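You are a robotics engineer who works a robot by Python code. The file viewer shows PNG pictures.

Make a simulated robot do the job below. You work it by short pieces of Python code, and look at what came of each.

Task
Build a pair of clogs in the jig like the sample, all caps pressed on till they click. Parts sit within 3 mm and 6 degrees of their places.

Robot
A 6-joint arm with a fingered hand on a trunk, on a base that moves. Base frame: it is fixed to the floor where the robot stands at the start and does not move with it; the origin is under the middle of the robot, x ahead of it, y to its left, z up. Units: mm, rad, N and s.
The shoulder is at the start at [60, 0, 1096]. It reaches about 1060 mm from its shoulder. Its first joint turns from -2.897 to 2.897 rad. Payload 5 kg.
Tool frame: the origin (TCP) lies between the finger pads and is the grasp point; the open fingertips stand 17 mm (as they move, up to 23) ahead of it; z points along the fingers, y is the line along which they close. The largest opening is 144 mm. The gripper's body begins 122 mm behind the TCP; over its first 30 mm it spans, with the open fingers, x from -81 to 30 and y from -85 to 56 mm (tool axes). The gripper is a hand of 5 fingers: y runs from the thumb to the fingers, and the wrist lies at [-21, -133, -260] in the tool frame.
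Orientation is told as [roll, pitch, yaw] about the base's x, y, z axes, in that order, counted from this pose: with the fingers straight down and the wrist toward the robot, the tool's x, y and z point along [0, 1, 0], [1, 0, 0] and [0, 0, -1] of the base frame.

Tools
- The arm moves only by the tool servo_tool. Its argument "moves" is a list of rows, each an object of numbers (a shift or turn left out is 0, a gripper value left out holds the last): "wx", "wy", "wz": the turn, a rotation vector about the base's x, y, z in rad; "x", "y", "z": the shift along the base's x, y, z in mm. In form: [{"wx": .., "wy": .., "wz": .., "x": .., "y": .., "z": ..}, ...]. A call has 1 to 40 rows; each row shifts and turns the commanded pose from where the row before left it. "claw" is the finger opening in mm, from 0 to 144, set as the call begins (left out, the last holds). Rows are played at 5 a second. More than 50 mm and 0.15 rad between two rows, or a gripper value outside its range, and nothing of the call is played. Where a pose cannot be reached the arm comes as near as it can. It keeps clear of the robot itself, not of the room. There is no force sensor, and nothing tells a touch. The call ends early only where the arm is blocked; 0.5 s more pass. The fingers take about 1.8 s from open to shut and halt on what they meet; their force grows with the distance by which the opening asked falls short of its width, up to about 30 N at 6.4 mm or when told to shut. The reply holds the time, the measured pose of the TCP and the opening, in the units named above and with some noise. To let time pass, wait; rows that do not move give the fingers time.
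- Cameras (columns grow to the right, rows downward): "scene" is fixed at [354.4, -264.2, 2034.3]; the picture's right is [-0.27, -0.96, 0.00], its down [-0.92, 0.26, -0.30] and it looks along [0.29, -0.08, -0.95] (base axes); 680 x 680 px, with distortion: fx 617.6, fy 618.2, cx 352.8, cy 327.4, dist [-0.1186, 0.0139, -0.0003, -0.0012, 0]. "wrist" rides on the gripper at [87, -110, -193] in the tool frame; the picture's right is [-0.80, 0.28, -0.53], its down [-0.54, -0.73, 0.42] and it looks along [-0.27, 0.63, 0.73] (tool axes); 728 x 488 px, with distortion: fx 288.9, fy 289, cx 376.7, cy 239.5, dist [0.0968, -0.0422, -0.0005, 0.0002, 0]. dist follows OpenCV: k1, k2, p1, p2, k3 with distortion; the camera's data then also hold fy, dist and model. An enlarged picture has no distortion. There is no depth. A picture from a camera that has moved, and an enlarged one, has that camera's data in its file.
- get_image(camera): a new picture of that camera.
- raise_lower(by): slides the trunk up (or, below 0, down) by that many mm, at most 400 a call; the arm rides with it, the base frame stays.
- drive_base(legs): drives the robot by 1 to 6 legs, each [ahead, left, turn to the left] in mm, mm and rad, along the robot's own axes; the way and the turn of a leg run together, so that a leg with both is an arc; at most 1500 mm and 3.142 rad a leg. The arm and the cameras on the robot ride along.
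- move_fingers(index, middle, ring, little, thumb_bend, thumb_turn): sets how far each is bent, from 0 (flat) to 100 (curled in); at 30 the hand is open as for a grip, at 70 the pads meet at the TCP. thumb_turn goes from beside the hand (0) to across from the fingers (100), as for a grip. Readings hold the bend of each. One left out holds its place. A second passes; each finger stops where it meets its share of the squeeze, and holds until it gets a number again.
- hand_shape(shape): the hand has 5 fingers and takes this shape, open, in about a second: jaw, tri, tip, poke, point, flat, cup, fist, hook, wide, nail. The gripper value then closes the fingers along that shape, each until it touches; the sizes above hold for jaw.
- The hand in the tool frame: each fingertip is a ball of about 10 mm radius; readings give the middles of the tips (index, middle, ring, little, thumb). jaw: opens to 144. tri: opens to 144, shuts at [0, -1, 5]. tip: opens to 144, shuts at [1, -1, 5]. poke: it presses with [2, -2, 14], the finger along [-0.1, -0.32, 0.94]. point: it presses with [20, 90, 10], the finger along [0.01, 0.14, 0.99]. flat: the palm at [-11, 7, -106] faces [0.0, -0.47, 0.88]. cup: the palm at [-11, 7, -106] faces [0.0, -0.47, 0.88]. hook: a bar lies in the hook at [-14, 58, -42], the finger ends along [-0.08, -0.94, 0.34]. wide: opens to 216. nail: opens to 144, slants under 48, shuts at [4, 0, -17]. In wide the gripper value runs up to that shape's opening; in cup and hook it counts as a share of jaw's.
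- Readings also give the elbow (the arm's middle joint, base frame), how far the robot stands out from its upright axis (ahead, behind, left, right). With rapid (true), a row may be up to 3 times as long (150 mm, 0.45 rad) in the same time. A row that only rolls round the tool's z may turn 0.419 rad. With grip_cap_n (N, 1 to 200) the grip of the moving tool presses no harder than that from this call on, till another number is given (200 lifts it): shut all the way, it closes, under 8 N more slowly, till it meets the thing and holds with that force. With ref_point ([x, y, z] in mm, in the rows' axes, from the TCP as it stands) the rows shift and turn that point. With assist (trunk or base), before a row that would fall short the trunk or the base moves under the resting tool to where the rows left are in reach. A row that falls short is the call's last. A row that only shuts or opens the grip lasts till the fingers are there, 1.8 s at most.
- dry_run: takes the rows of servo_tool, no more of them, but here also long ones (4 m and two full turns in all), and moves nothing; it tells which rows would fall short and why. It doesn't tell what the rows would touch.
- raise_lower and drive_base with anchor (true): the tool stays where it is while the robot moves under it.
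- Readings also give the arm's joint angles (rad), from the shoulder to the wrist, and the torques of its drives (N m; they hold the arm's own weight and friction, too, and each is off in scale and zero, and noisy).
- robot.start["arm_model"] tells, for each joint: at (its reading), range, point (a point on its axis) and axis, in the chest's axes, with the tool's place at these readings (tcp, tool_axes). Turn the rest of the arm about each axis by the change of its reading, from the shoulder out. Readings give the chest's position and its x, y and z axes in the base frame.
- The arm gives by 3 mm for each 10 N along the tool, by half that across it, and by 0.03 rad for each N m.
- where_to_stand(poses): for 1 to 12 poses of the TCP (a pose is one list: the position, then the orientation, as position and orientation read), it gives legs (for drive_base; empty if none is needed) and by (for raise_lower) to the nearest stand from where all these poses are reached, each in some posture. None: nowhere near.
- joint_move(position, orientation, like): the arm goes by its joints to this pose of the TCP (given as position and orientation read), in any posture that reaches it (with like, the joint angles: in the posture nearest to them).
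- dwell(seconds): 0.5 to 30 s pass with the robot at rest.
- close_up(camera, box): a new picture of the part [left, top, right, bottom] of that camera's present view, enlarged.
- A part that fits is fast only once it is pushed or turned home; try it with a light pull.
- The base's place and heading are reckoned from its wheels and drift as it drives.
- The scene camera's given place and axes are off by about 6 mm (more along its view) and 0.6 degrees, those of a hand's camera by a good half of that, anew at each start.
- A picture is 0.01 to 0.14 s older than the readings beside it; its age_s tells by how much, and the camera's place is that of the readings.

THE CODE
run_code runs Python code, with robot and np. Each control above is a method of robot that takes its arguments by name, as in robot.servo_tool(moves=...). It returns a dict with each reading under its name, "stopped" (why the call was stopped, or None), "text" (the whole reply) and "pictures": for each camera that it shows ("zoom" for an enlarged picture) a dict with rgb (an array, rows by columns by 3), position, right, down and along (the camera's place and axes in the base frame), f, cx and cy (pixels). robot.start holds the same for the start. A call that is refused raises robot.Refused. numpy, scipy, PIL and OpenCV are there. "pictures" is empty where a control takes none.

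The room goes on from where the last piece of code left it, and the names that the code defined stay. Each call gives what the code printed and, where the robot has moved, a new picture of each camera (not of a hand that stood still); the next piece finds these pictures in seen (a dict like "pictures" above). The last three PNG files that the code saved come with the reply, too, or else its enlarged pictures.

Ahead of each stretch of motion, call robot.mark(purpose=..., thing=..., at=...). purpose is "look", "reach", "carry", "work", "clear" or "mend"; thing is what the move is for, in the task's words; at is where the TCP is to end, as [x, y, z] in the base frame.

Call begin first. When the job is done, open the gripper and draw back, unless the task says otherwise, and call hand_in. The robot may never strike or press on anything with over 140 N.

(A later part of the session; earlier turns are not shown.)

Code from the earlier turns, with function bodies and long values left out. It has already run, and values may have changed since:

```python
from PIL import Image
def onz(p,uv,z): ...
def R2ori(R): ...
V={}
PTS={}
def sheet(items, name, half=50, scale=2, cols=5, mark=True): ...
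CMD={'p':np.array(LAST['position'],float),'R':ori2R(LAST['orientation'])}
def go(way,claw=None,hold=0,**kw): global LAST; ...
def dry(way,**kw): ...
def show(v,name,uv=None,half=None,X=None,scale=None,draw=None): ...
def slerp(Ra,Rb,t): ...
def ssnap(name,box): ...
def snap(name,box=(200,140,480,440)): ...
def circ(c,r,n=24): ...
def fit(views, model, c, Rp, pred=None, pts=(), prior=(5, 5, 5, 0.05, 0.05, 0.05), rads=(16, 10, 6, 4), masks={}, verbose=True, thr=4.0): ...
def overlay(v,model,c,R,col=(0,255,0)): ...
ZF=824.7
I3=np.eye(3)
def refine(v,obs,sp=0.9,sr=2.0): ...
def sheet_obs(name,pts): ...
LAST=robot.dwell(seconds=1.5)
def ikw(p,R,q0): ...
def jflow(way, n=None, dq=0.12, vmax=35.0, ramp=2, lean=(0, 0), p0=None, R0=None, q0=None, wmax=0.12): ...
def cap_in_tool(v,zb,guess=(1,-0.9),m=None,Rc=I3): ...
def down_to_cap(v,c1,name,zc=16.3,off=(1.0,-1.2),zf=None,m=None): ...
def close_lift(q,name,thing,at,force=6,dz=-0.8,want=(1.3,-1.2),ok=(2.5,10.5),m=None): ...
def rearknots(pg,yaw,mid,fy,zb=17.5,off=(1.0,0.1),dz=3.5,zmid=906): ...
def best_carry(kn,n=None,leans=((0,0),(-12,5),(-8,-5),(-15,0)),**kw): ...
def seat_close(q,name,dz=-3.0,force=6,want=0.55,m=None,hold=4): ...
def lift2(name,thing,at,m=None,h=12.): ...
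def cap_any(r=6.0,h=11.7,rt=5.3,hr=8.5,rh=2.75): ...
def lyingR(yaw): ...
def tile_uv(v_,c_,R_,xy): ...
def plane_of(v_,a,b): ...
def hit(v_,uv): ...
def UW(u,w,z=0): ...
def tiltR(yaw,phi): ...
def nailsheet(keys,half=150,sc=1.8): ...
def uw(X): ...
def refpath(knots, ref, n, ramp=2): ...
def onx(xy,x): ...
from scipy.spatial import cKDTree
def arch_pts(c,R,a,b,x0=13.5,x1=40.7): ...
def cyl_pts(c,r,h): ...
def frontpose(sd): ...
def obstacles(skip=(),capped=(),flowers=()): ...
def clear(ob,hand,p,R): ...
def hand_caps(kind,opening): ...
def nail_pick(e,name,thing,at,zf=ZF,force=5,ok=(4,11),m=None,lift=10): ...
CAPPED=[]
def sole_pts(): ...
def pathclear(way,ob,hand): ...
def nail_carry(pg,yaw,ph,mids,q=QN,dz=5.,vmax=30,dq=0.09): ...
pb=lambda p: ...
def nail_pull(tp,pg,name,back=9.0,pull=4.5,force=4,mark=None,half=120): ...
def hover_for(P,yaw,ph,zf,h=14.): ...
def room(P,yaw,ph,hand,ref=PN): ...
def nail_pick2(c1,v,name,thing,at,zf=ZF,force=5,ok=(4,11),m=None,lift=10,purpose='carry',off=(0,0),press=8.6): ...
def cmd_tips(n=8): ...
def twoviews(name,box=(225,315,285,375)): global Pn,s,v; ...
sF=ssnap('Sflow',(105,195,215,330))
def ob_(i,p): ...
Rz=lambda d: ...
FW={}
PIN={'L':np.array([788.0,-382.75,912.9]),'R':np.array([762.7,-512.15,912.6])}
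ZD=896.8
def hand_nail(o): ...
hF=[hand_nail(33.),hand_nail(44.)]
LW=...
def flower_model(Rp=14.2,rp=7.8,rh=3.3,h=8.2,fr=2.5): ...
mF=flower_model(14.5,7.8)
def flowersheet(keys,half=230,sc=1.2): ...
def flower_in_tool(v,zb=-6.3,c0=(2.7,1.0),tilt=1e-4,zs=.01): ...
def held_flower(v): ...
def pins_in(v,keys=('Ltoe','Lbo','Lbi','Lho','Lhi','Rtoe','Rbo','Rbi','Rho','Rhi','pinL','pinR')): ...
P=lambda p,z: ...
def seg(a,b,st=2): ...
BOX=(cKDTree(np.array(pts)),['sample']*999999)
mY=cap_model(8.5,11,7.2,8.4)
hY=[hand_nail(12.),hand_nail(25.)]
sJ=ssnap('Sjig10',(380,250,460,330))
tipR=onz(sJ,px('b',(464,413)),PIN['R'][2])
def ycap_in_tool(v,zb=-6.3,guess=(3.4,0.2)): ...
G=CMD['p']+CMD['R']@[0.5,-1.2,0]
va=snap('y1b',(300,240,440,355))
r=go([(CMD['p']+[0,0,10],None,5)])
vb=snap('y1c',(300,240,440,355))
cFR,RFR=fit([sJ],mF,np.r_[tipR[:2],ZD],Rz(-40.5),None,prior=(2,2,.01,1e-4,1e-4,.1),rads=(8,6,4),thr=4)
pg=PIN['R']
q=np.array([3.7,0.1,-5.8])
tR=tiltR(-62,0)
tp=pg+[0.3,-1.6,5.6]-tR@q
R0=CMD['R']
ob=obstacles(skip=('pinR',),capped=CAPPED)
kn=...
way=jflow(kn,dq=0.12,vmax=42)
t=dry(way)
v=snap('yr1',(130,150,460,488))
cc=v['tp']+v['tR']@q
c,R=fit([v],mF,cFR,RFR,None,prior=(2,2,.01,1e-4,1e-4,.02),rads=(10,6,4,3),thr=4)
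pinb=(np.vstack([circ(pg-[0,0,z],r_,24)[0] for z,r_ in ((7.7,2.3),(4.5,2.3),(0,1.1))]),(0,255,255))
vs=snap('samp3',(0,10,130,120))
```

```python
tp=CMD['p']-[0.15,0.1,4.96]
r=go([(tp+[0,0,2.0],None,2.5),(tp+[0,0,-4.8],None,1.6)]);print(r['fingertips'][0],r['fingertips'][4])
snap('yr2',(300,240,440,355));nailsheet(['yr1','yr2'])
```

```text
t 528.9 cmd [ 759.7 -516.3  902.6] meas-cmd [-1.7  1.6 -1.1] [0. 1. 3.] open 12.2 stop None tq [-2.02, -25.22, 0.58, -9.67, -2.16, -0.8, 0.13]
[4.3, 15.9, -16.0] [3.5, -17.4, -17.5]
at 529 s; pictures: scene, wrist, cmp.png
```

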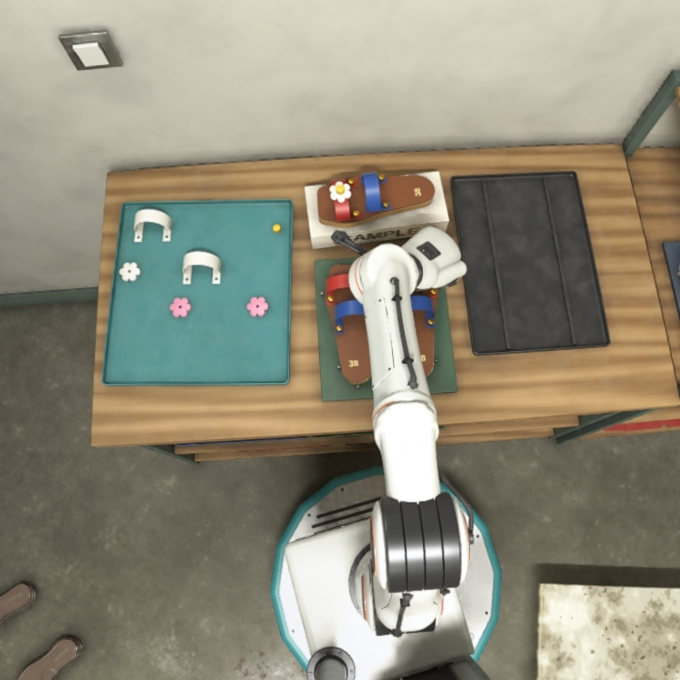

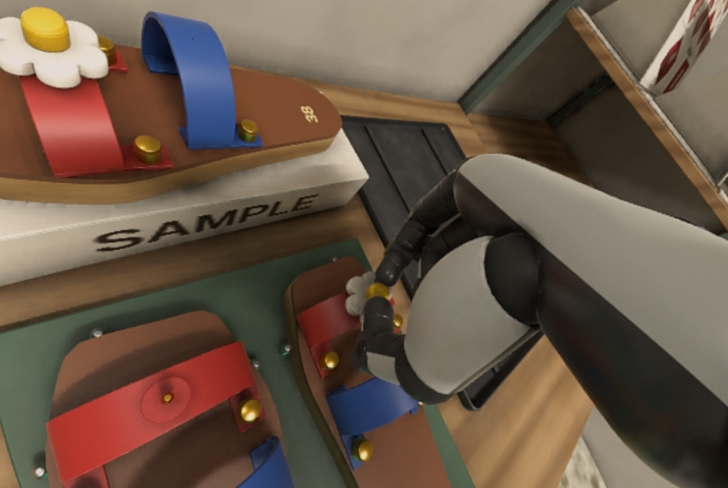

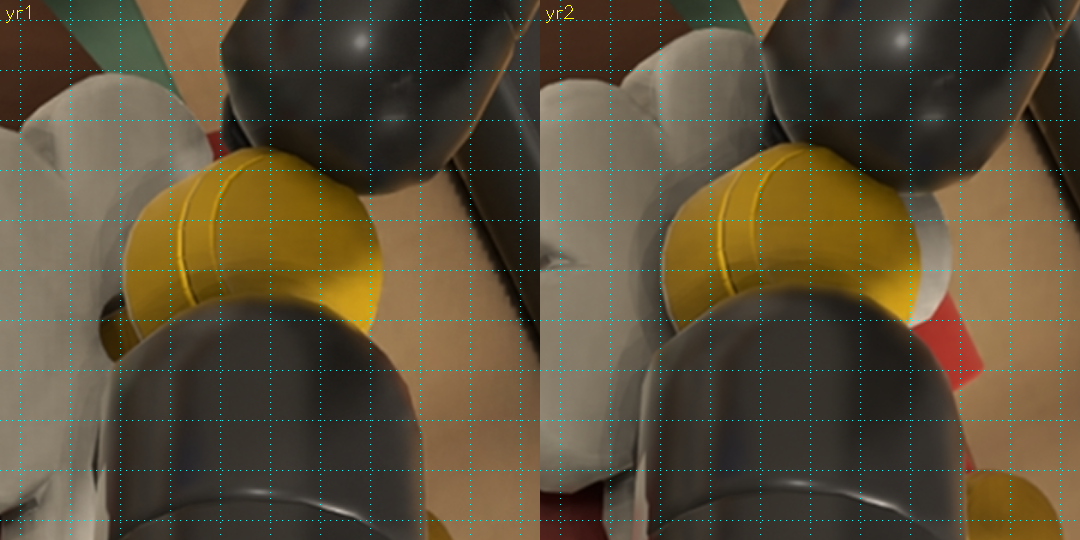

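```python
robot.mark(purpose='work',thing='yellow cap on the right clog',at=list(map(float,tp+[0,0,-7.8])))
r=go([(tp+[0,0,-14.0],None,1.6)],grip_cap_n=20,hold=1);print(r['fingertips'][0],r['fingertips'][4])
v=snap('yr3',(130,150,460,488))
def cap_on_flower(v,c0,R0,name='a'):
    c,R=fit([v],mF,c0,R0,None,prior=(2,2,.01,.02,.02,.05),rads=(18,12,8,5,3),thr=4)
    cy,_=fit([v],mY,c+[0,0,8.2],I3,None,prior=(3,3,.01,1e-4,1e-4,1e-4),rads=(14,8,5,3),thr=2.5)
    d=cy-c;ray_=(cy-v['position']);ray_/=-ray_[2];hz=-(d[:2]@ray_[:2])/(ray_[:2]@ray_[:2]);print('cap - flower',d.round(2),'as height if centred',round(-hz,2),'side',round(float(np.cross(ray_[:2],d[:2])/np.linalg.norm(ray_[:2])),2))
    show(v,name,X=c+[0,0,10],half=200,draw=[overlay(v,mF,c,R,(255,0,255)),overlay(v,mY,c+[0,0,8.2],I3)]);return c,R,cy
cap_on_flower(v,cFR,RFR)
nailsheet(['yr2','yr3'])
```

```text
t 530.4 cmd [ 759.7 -516.3  893.4] meas-cmd [-0.3  2.2  5.8] [-1. -7.  2.] open 10.7 stop None tq [-2.01, -18.39, 0.95, -5.8, -0.68, -0.42, -0.18]
[6.6, 14.5, -17.6] [3.2, -15.6, -18.5]
fit [ 763.26 -513.8   896.8 ] rpy [ -0.79  -0.75 -42.1 ] n [59] inl 0.81 sd [0.08 0.09 0.01] [0.45 0.64 0.38]
fit [ 763.17 -513.57  905.  ] rpy [-0.  0.  0.] n [45] inl 0.96 sd [0.07 0.11 0.01] [0.01 0.01 0.01]
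cap - flower [-0.08  0.23  8.2 ] as height if centred -0.29 side -0.12
at 530 s; pictures: scene, wrist, a.png, cmp.png
```

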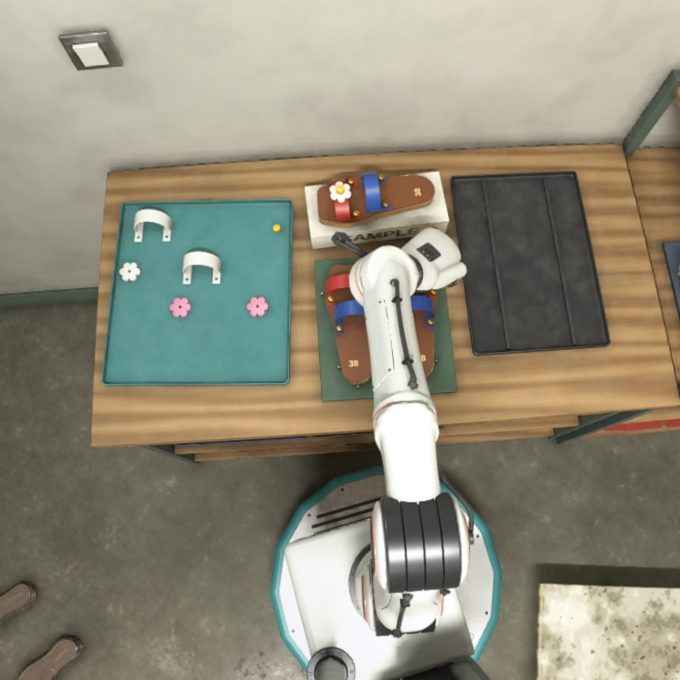

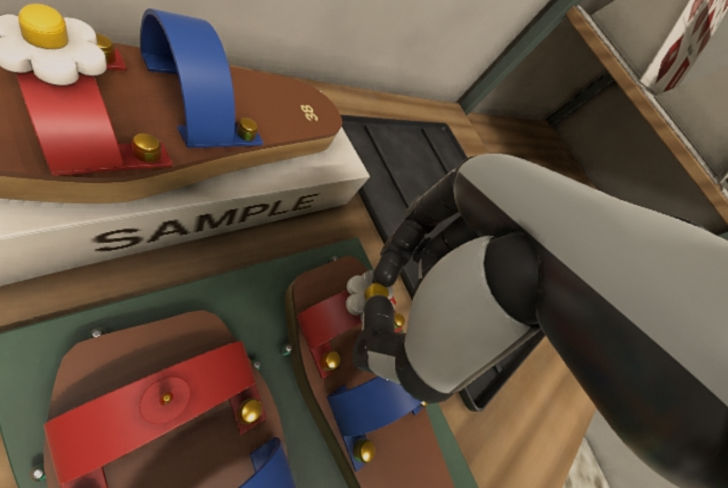

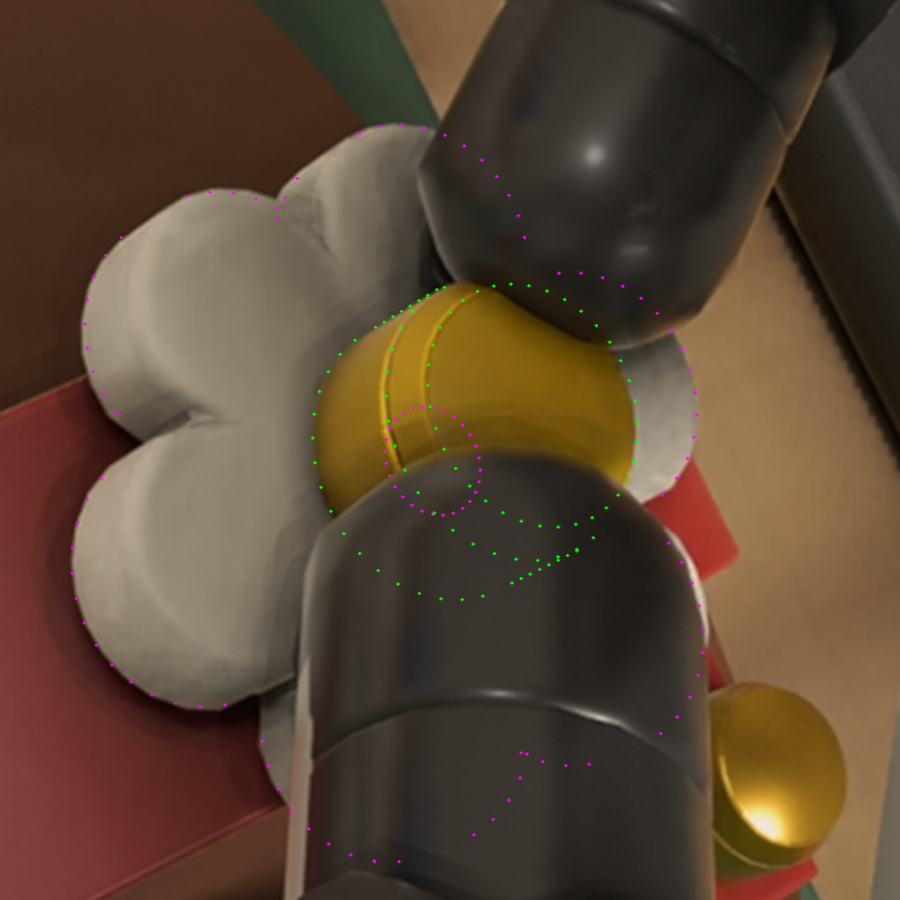

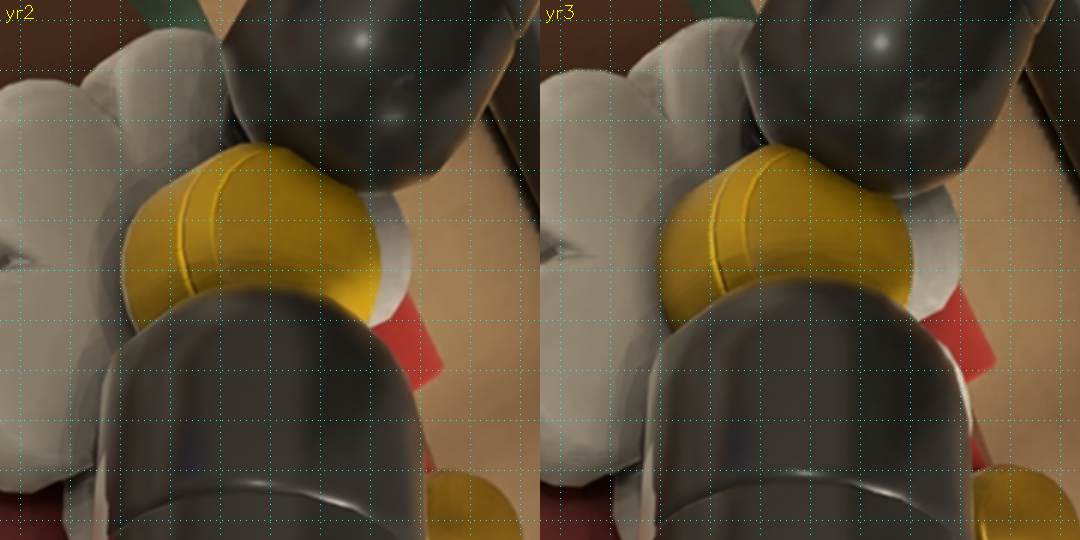

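```python
r=go([(tp+[0,0,-8.3],None,3.0)],grip_cap_n=4)
va=snap('yrpa',(300,230,450,370));cap_on_flower(va,cFR,RFR,'b')
r=go([(tp+[0,0,-3.0],None,1.5)]);print(r['fingertips'][0],r['fingertips'][4])
vb=snap('yrpb',(300,230,450,370));cap_on_flower(vb,cFR,RFR,'a')
```

```text
t 531.3 cmd [ 759.7 -516.3  899.1] meas-cmd [-1.4  1.9  0.4] [-2. -0.  2.] open 9.4 stop None tq [-2.15, -22.88, 0.24, -8.35, -1.48, -0.48, 0.02]
fit [ 762.78 -512.53  896.8 ] rpy [ -0.34  -0.66 -42.39] n [63] inl 0.73 sd [0.09 0.1  0.01] [0.48 0.67 0.37]
fit [ 762.67 -512.33  905.  ] rpy [-0.  0.  0.] n [50] inl 0.88 sd [0.06 0.11 0.01] [0.01 0.01 0.01]
cap - flower [-0.11  0.2   8.2 ] as height if centred -0.24 side -0.14
t 532.3 cmd [ 759.7 -516.3  904.4] meas-cmd [-2.1  0.1 -1.1] [1. 2. 1.] open 8.9 stop None tq [-0.5, -25.55, -0.03, -9.98, -2.2, -0.7, 0.11]
[4.3, 14.2, -15.4] [3.2, -16.3, -18.6]
fit [ 762.82 -513.86  896.8 ] rpy [ -0.92  -0.86 -43.14] n [61] inl 0.67 sd [0.09 0.1  0.01] [0.51 0.7  0.41]
fit [ 762.66 -513.61  905.  ] rpy [-0.  0.  0.] n [50] inl 0.9 sd [0.07 0.1  0.01] [0.01 0.01 0.01]
cap - flower [-0.16  0.25  8.2 ] as height if centred -0.31 side -0.2
at 532 s; pictures: scene, wrist, b.png, a.png
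```

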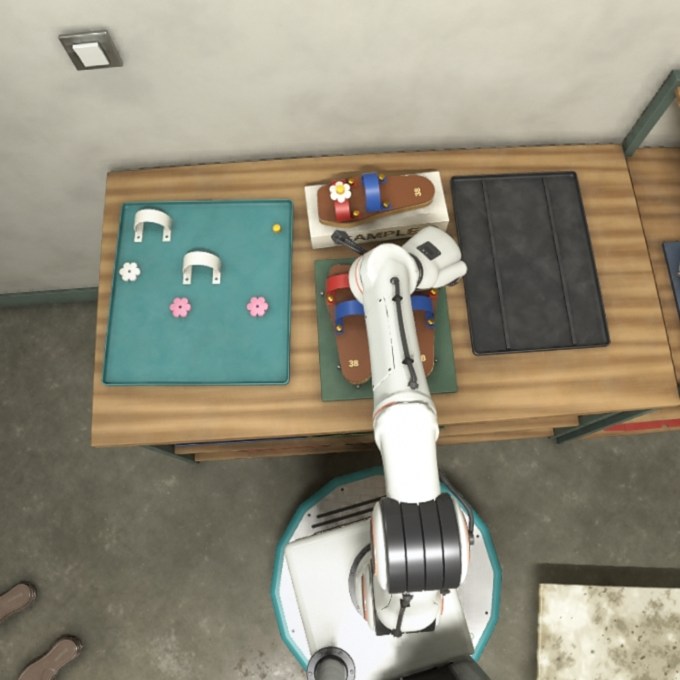

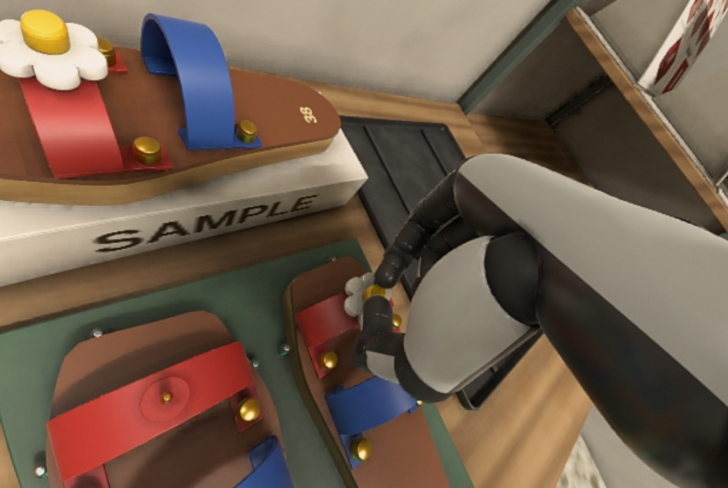

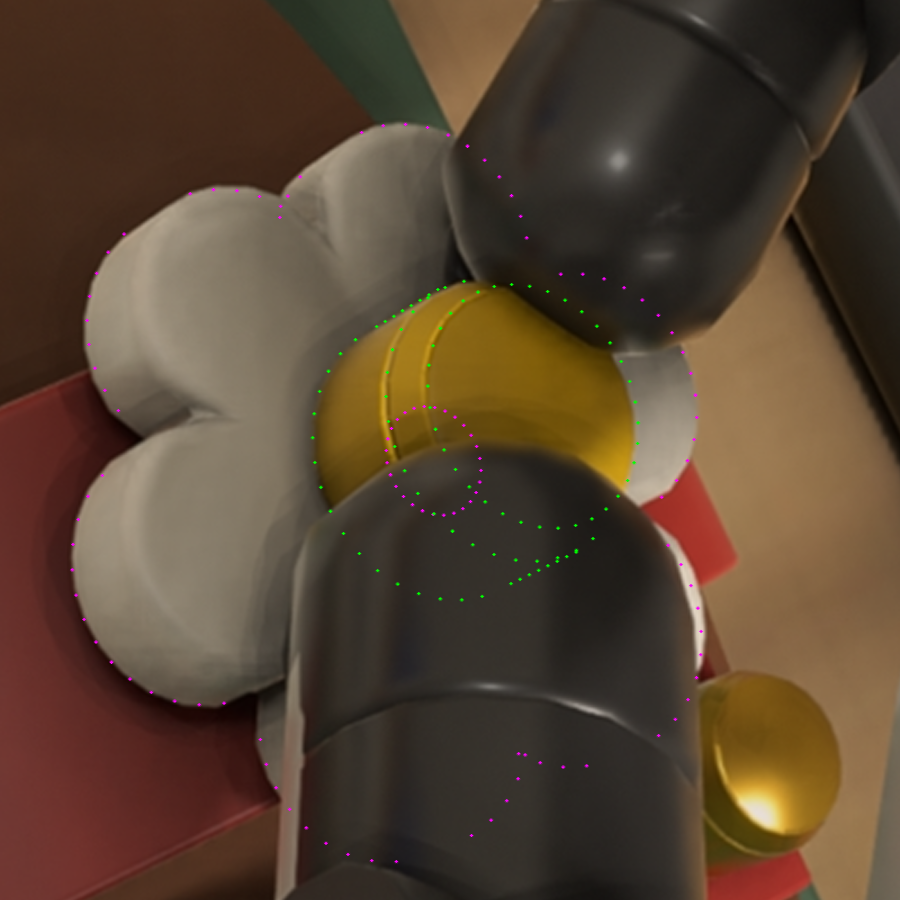

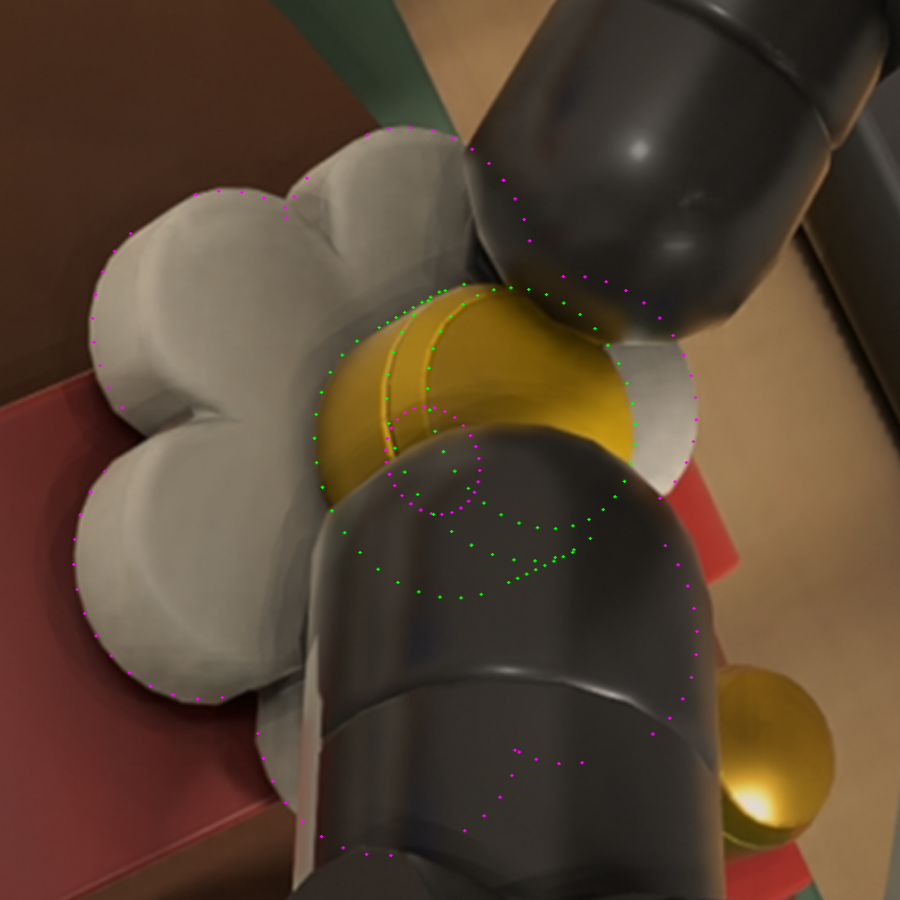

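```python
h1,h2=onz(sF,(211,266),ZF+3),onz(sF,(385,265),ZF+3);print(uw(h1),uw(h2),np.linalg.norm(h1-h2))
d=(h1-h2)/np.linalg.norm(h1-h2);Rw=np.c_[np.cross(d,[0,0,1.]),d,[0,0,1.]];cw=(h1+h2)/2
Pw=np.vstack([arch_pts(cw,Rw,39.3,49.75)]+[[cw+Rw@[x,y,0]] for x in np.arange(-10,42,2) for y in np.r_[np.arange(23,40,2),-np.arange(23,40,2)]])
WS=(cKDTree(Pw),['wstrap']*99999)
cF,RF=np.array([956.92,54.74,ZF]),Rz(15.35);FW['fW1']=(cF,RF)
for yaw in (-14.65,-74.65):
    R=tiltR(yaw,0);p=cF-R@[2.6,0.8,-6.3];print(yaw,[clear(o,hF[1],p,R) for o in (WS,LW)],ikw(p,R,LAST['joint angles']))
Rg=tiltR(-14.65,0);hov=cF+[1.0,-1.0,15]-Rg@[2.6,0.8,-6.3]
p0,R0=CMD['p'],CMD['R'];ob=obstacles(capped=CAPPED)
kn=[(p0+[0,0,12],R0,8),(p0+[2,30,24],R0,25),(np.array([785,-350,928.]),slerp(R0,Rg,0.2)),(np.array([830,-100,905.]),slerp(R0,Rg,0.6)),(hov+[-45,-12,28],slerp(R0,Rg,0.96)),(hov+[-5,-1,9],Rg,24),(hov,Rg,10)]
way=jflow(kn,dq=0.11,vmax=45)
h3,h4=onz(sF,(511,521),ZF+3),onz(sF,(686,520),ZF+3);d=(h3-h4)/np.linalg.norm(h3-h4);Rw2=np.c_[np.cross(d,[0,0,1.]),d,[0,0,1.]]
WS2=(cKDTree(arch_pts((h3+h4)/2,Rw2,39.3,49.75)),['wstrap2']*99999)
print(len(way),[[clear(o,hF[1],w[0],w[1])[0] for w in way] for o in (ob,WS,WS2)],min(clear(BOX,hF[1],w[0],w[1]) for w in way));print(dry(way))
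show(sF,'a',X=cw,half=220,draw=[(Pw[::3],(255,0,255))])
```

```text
[237.7 319.6 827.7] [237.7 256.7 827.7] 62.86439487488929
-14.65 [(13.3, 'iDIP', 'wstrap'), (32.5, 'iDIP', 'leftwall')] (array([-0.55,  0.95,  0.  ,  0.91, -0.87,  1.04,  0.82]), np.float64(9.240088256503987e-14))
-74.65 [(34.4, 'iDIP', 'wstrap'), (-2.7, 'tdist', 'leftwall')] (array([-0.62,  1.35,  0.  ,  0.2 , -1.27,  1.98,  1.23]), np.float64(44.63506790976984))
23 [[18.6, 24.9, 28.8, 30.0, 28.2, 29.4, 28.1, 46.6, 61.3, 86.9, 110.2, 140.1, 170.3, 200.7, 232.2, 263.0, 292.1, 317.6, 331.6, 341.2, 348.8, 351.0, 350.8], [467.6, 471.6, 466.9, 449.8, 427.3, 405.3, 376.2, 349.2, 322.1, 294.4, 258.7, 222.4, 188.3, 158.8, 131.3, 109.8, 90.1, 75.8, 61.4, 46.2, 34.6, 27.3, 24.4], [355.7, 360.9, 357.9, 335.6, 304.9, 272.8, 242.7, 215.5, 189.3, 162.2, 132.6, 98.0, 66.9, 46.3, 38.1, 42.4, 49.5, 56.8, 59.4, 61.9, 63.9, 62.9, 61.6]] (71.5, 'iDIP', 'sample')
every row is in reach
fingertips at the last pose, as now bent (base frame): [[970.0, 53.0, 849.0], [948.0, 42.0, 912.0], [939.0, 20.0, 922.0], [933.0, 4.0, 930.0], [940.0, 61.0, 851.0]]
at 532 s; pictures: scene, wrist, a.png
```

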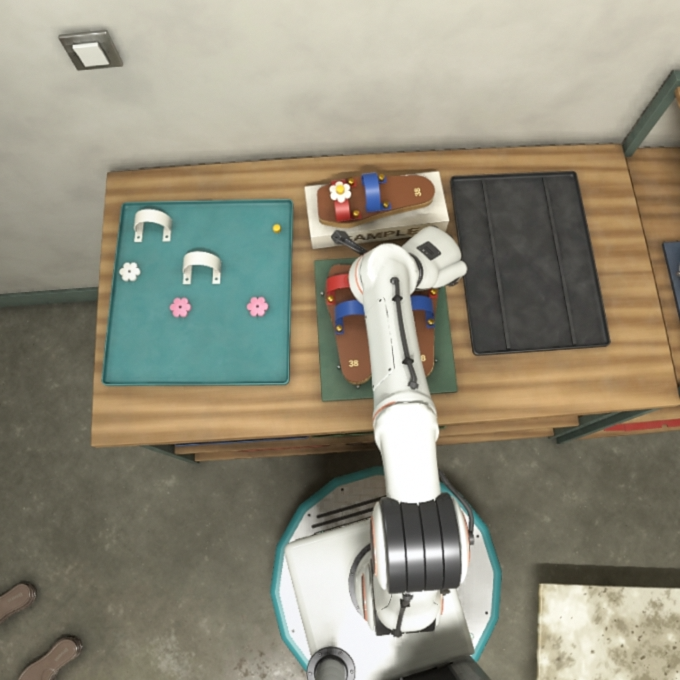

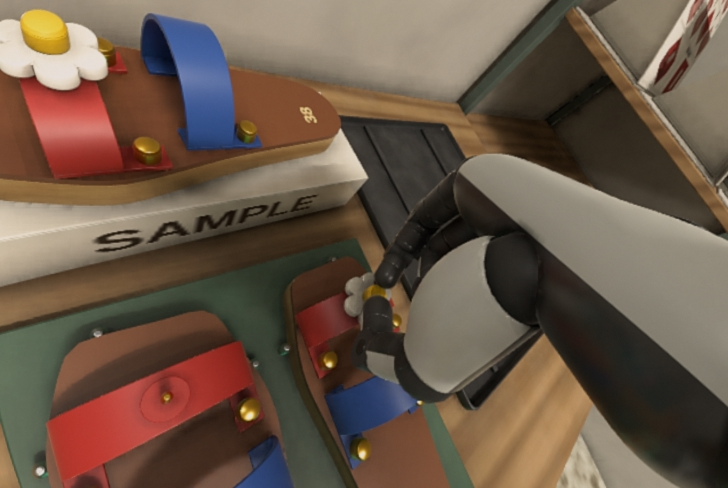

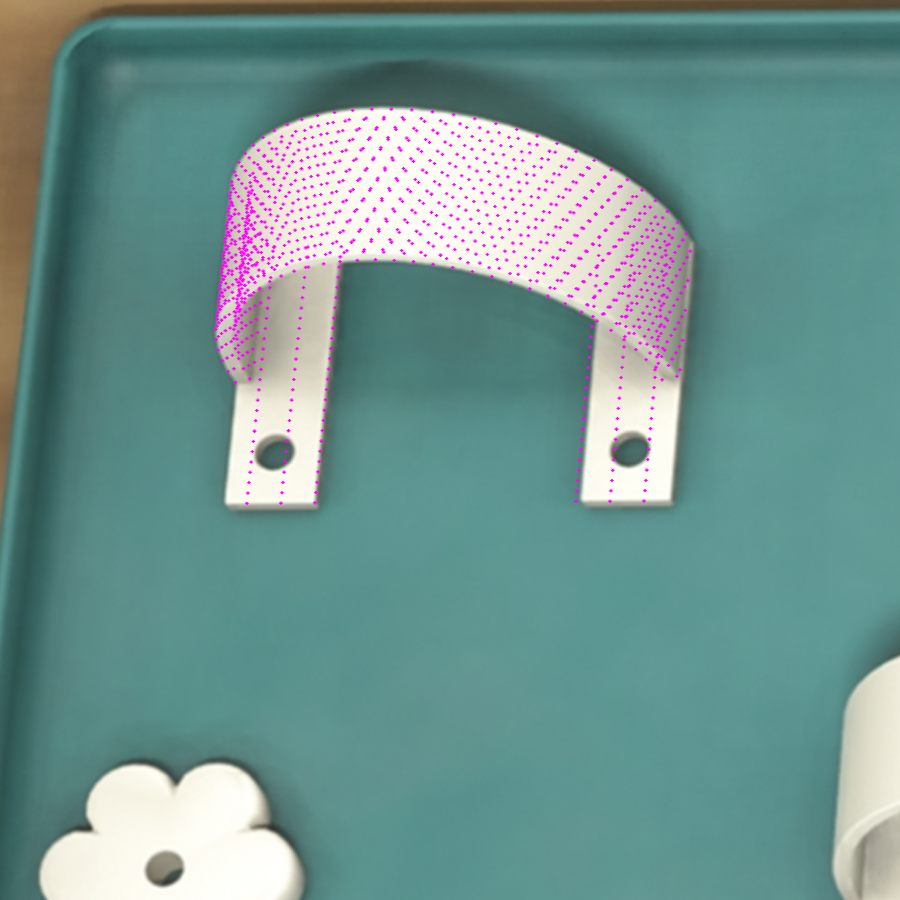

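```python
robot.mark(purpose='clear',thing='yellow cap on the right clog',at=list(map(float,way[2][0])))
go([],claw=24,hold=1)
go(way[:3])
robot.mark(purpose='reach',thing='white flower',at=list(map(float,hov-[0,0,15.5])))
go(way[3:],claw=45);print(LAST['fingertips'])
v=snap('f1h',(290,220,450,380))
c1,R1=fit([v],mF,cF,RF,None,prior=(2,2,.01,1e-4,1e-4,.05),rads=(18,12,8,5,3),thr=4)
show(v,'a',X=c1+[0,0,6],half=260,draw=[overlay(v,mF,c1,R1,(255,0,255))]);print(v['tR'].T@(c1-v['tp']),np.degrees(R2ori(v['tR'])))
sJ=ssnap('Sjig11',(315,240,465,400));Image.fromarray(sJ['rgb']).save('b.png')
```

```text
t 533.8 cmd [ 759.7 -516.3  904.4] meas-cmd [-1.8 -0.1 -0.6] [-0.  1.  5.] open 24.6 stop None tq [-1.31, -25.33, 0.2, -9.95, -2.06, -0.61, 0.06]
t 534.9 cmd [ 760.6 -502.   925.4] meas-cmd [-1.5  1.  -0.3] [-3.  2.  0.] open 24.6 stop None tq [-1.87, -24.5, 0.1, -10.43, -2.09, -0.58, -0.02]
t 540.1 cmd [956.5  51.4 833.4] meas-cmd [-1.2  1.6  0.2] [ 3. -2.  2.] open 41.8 stop None tq [-1.45, -42.25, 0.59, -11.1, -2.17, -1.03, 0.14]
[[2.1, 32.3, -16.1], [-11.6, -5.1, -66.7], [-35.0, -10.5, -78.5], [-52.1, -12.3, -87.5], [2.5, -33.8, -17.2]]
fit [958.06  55.48 824.7 ] rpy [-0.   -0.   15.69] n [92] inl 0.61 sd [0.07 0.07 0.01] [0.01 0.01 0.38]
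[1.72 2.03 9.11] [  0.24  -0.03 -14.63]
at 540 s; pictures: scene, wrist, a.png, b.png
```

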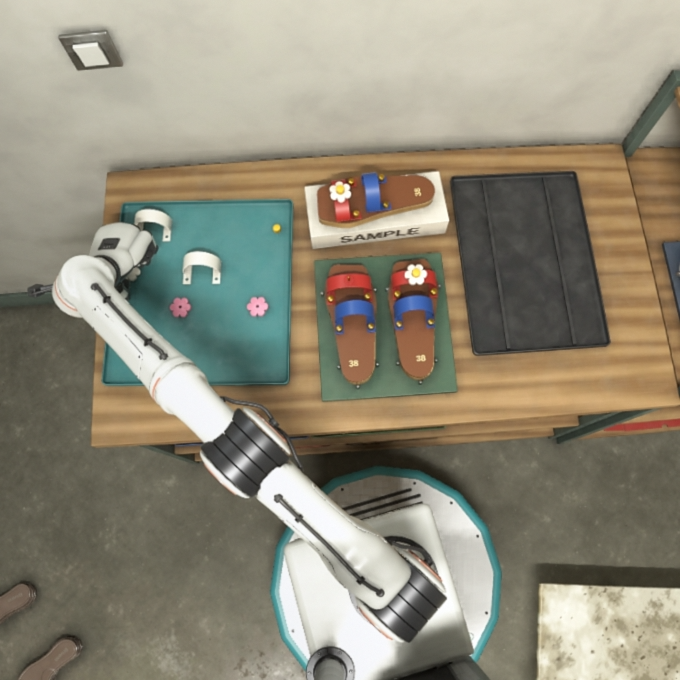

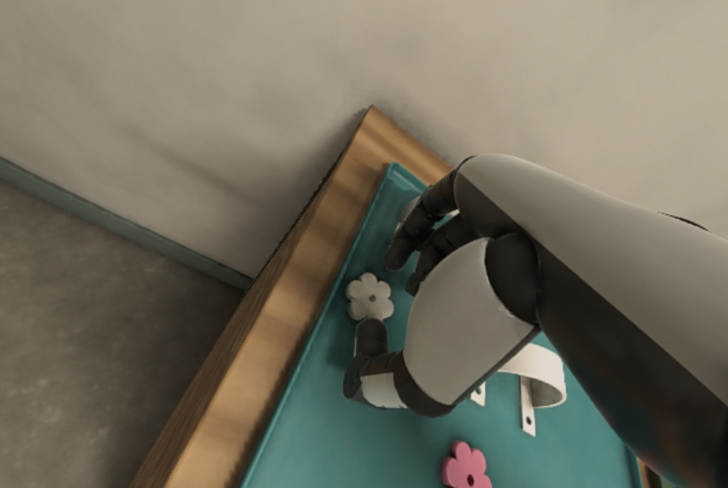

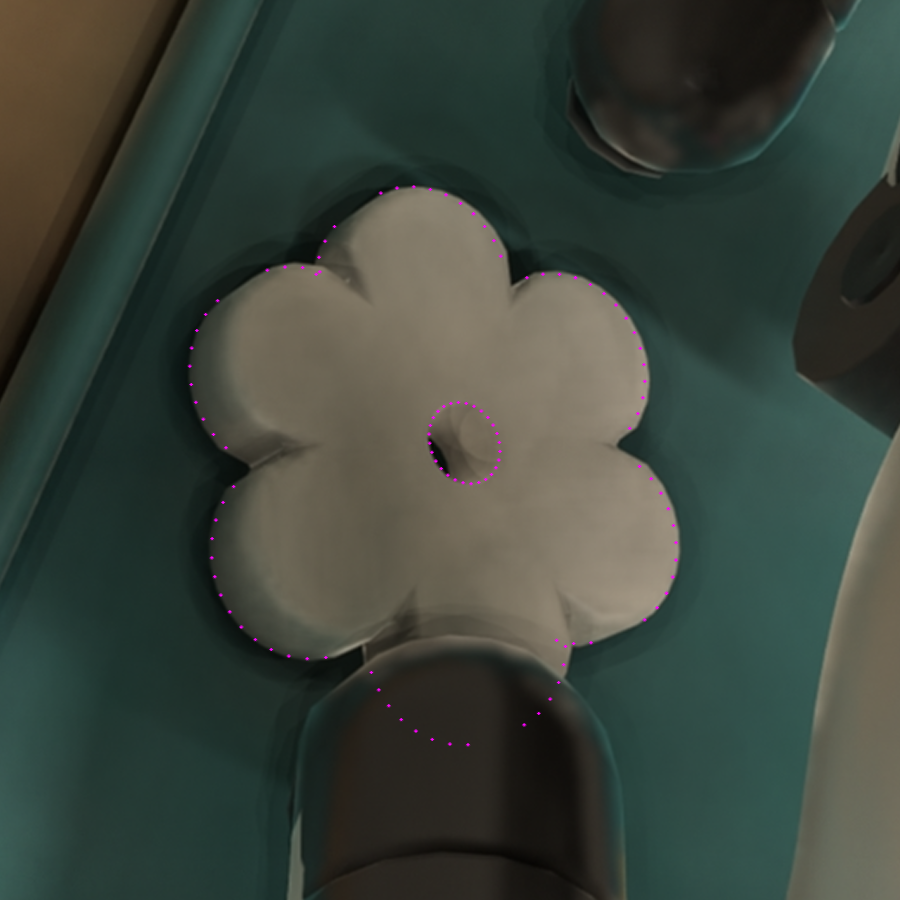

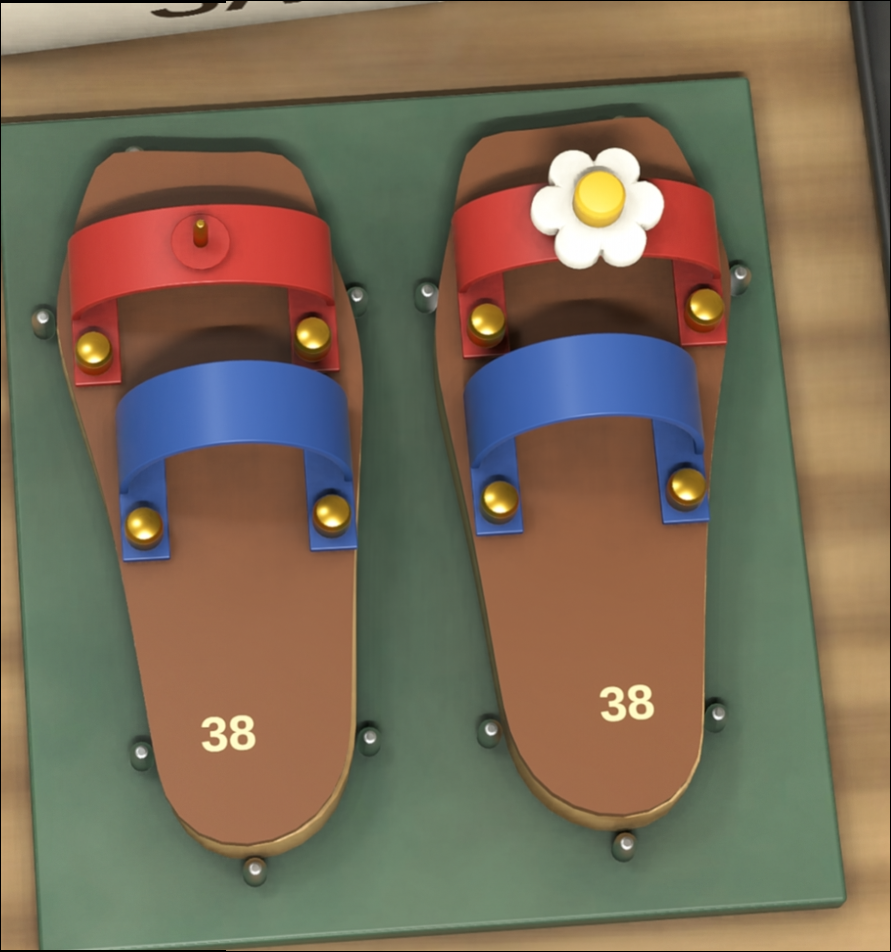

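```python
print(CMD['p'],LAST['position'],v['name'])
assert v['name']=='f1h' and abs(CMD['p'][2]-833.4)<0.2
Rg=tiltR(-14.4,0);e=v['tR'].T@(c1-v['tp']);cw=CMD['p']+CMD['R']@e;G=cw-Rg@[2.5,0.7,0];G[2]=817.3
r=go([(G+[0,0,10],Rg,5),(G+[0,0,3],None,3),(G,None,1.5)])
r=go([],claw=0,grip_cap_n=5,hold=5);print(r['fingertips'][0],r['fingertips'][4]);assert 30<r['opening']<41
vb=snap('f1b',(290,220,450,380))
robot.mark(purpose='carry',thing='white flower for the left clog',at=list(map(float,np.r_[PIN['L'][:2],ZD-4.7])))
r=go([(CMD['p']+[0,0,12],None,6)]);print(r['fingertips'][0],r['fingertips'][4])
vc=snap('f1c',(290,220,450,380));flowersheet(['f1b','f1c','f2b','f2c'])
for k in ('f1b','f1c'):
    b=flower_in_tool(V[k],tilt=.1,zs=3);print(k,b[0].round(2),b[1].round(1))
```

```text
[956.49  51.43 833.4 ] [955.3, 53.0, 833.6] f1h
t 542.0 cmd [957.6  50.3 817.3] meas-cmd [-1.1  1.5  1.9] [ 1. -3.  5.] open 43.7 stop None tq [-2.44, -40.48, -0.08, -9.33, -1.67, -0.89, 0.06]
t 543.6 cmd [957.6  50.3 817.3] meas-cmd [-0.9  1.7  1.8] [ 1. -5.  5.] open 36.9 stop None tq [-2.07, -39.1, 0.73, -8.87, -1.22, -0.61, -0.09]
[2.6, 28.2, -16.2] [3.1, -29.5, -17.8]
t 544.4 cmd [957.6  50.3 829.3] meas-cmd [-1.1  2.1  0.4] [ 2. -1.  5.] open 36.4 stop None tq [-1.45, -42.53, 0.17, -10.85, -2.13, -0.93, -0.01]
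[2.6, 28.2, -16.2] [3.1, -29.5, -17.8]
f1b [ 2.66  0.78 -5.82] [-1.6 -0.4 -0.3]
f1c [ 2.88  0.57 -5.5 ] [-1.5  0.2 -0.1]
at 544 s; pictures: scene, wrist, cmp.png
```

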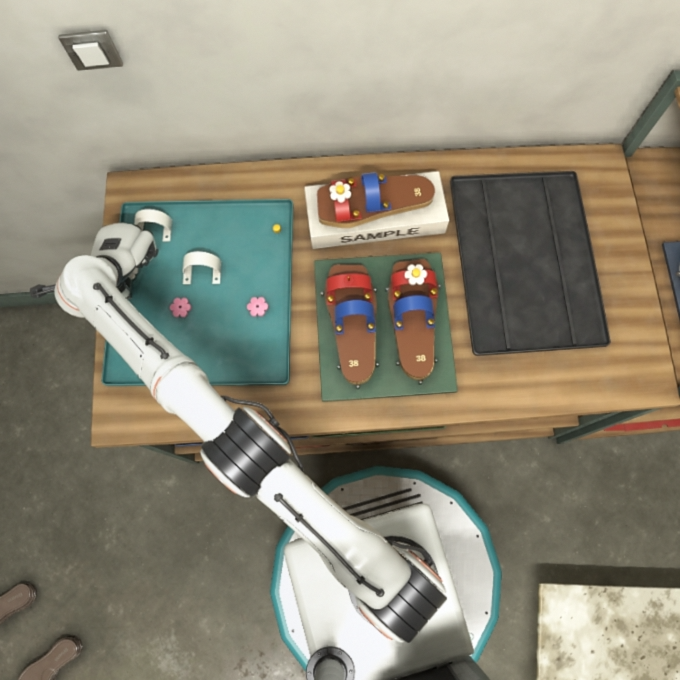

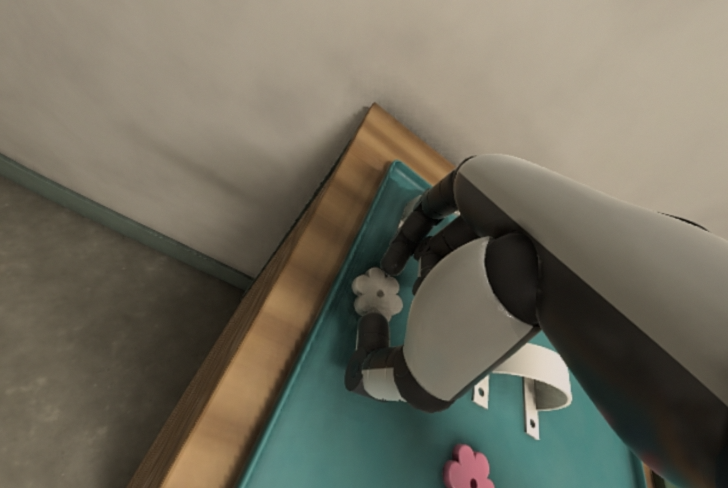

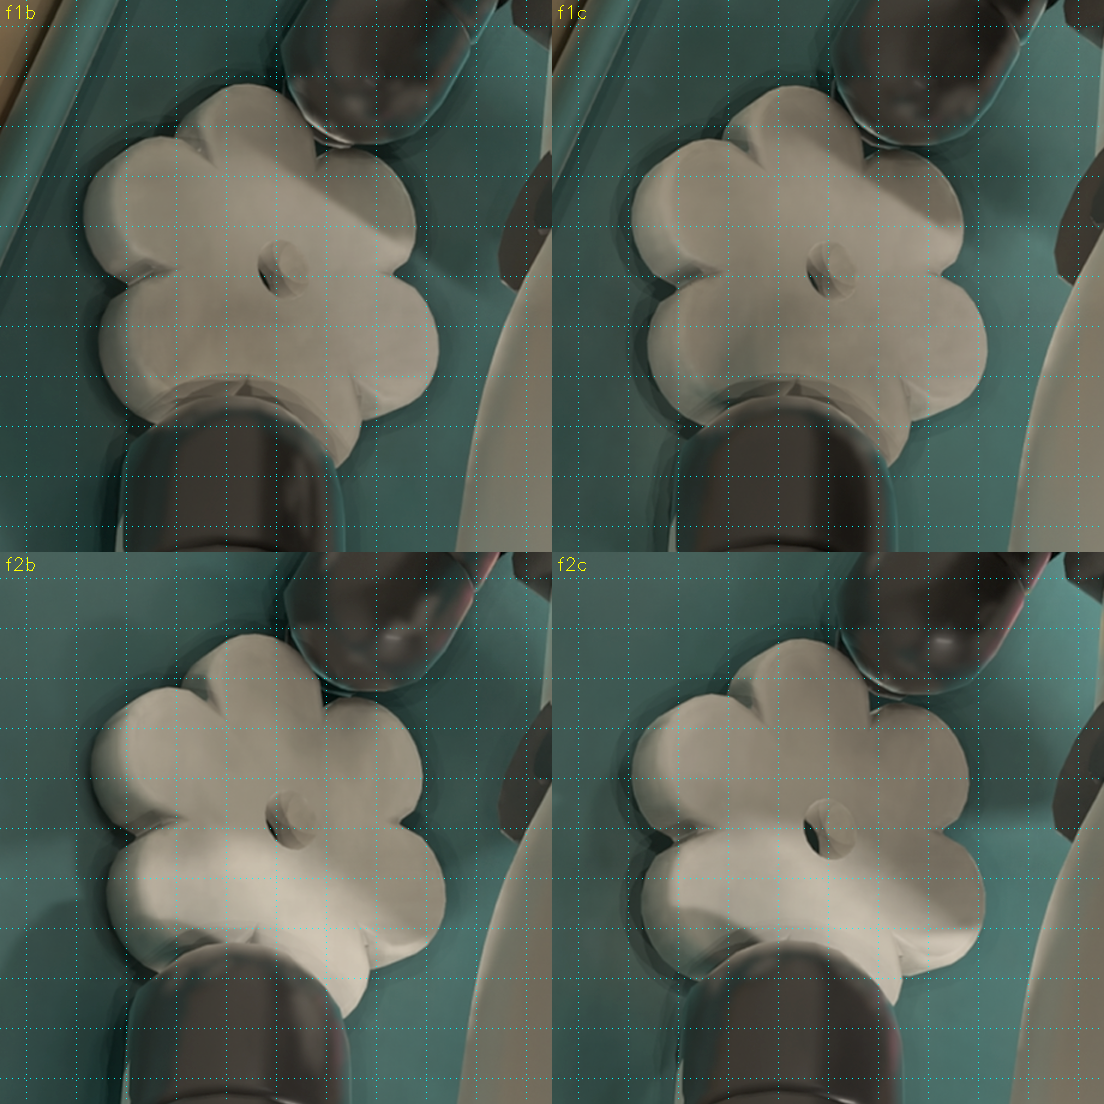

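```python
tipL=onz(sJ,(201,223),PIN['L'][2]);print('pin L scene',tipL,PIN['L'])
qf,Rft=held_flower(vc)
tR=Rz(-11.0-30)@Rft.T;print(np.degrees(R2ori(tR)))
pg=PIN['L'];tp=pg+[0.3,-2.0,5.8]-tR@qf
R0=CMD['R'];ob_f=obstacles(skip=('pinL',),capped=CAPPED,flowers='R')
kn=[(CMD['p']+[-22,-2,32],R0,25),(np.array([855,-70,905.]),slerp(R0,tR,0.35)),(np.array([805,-260,926.]),slerp(R0,tR,0.8)),(tp+[3,34,10],tR,36),(tp,tR,12)]
way=jflow(kn,dq=0.1,vmax=42);cl=[min(clear(o,hF[0],w[0],w[1]) for w in way) for o in (ob_f,WS,WS2,BOX)];print(len(way),cl,[round(w[0][2]) for w in way]);assert min(cl)[0]>10
t=dry(way);assert t.startswith('every'),t
go(way);print(LAST['fingertips'])
v=snap('fl1',(150,120,460,488))
sheet([('fl1',k) for k in pins_in(v)],'s',half=40,scale=3,cols=4)
flowersheet(['f1c','fl1'])
show(sJ,'a',X=pg,half=40,draw=[(circ(pg,1.2,12)[0],(0,255,255))])
```

```text
pin L scene [ 787.83 -383.22  912.9 ] [ 788.   -382.75  912.9 ]
[  0.47  -0.37 -70.91]
19 [(28.4, 'tdist', 'redL'), (31.2, 'iPIP', 'wstrap'), (41.4, 'imid', 'wstrap2'), (80.7, 'iDIP', 'sample')] [840, 859, 872, 881, 889, 896, 903, 908, 914, 919, 923, 925, 926, 925, 924, 923, 920, 917, 913]
t 549.3 cmd [ 785.4 -385.2  913.2] meas-cmd [ 0.1  1.4 -0.9] [-1. -2.  2.] open 0.3 stop None tq [-1.94, -26.38, 0.62, -9.27, -2.78, -0.27, 0.14]
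[[6.4, 5.4, -15.9], [-11.3, -4.9, -82.0], [-35.5, -6.6, -91.5], [-51.8, -8.7, -99.4], [3.4, -11.6, -17.5]]
at 549 s; pictures: scene, wrist, s.png, cmp.png, a.png
```

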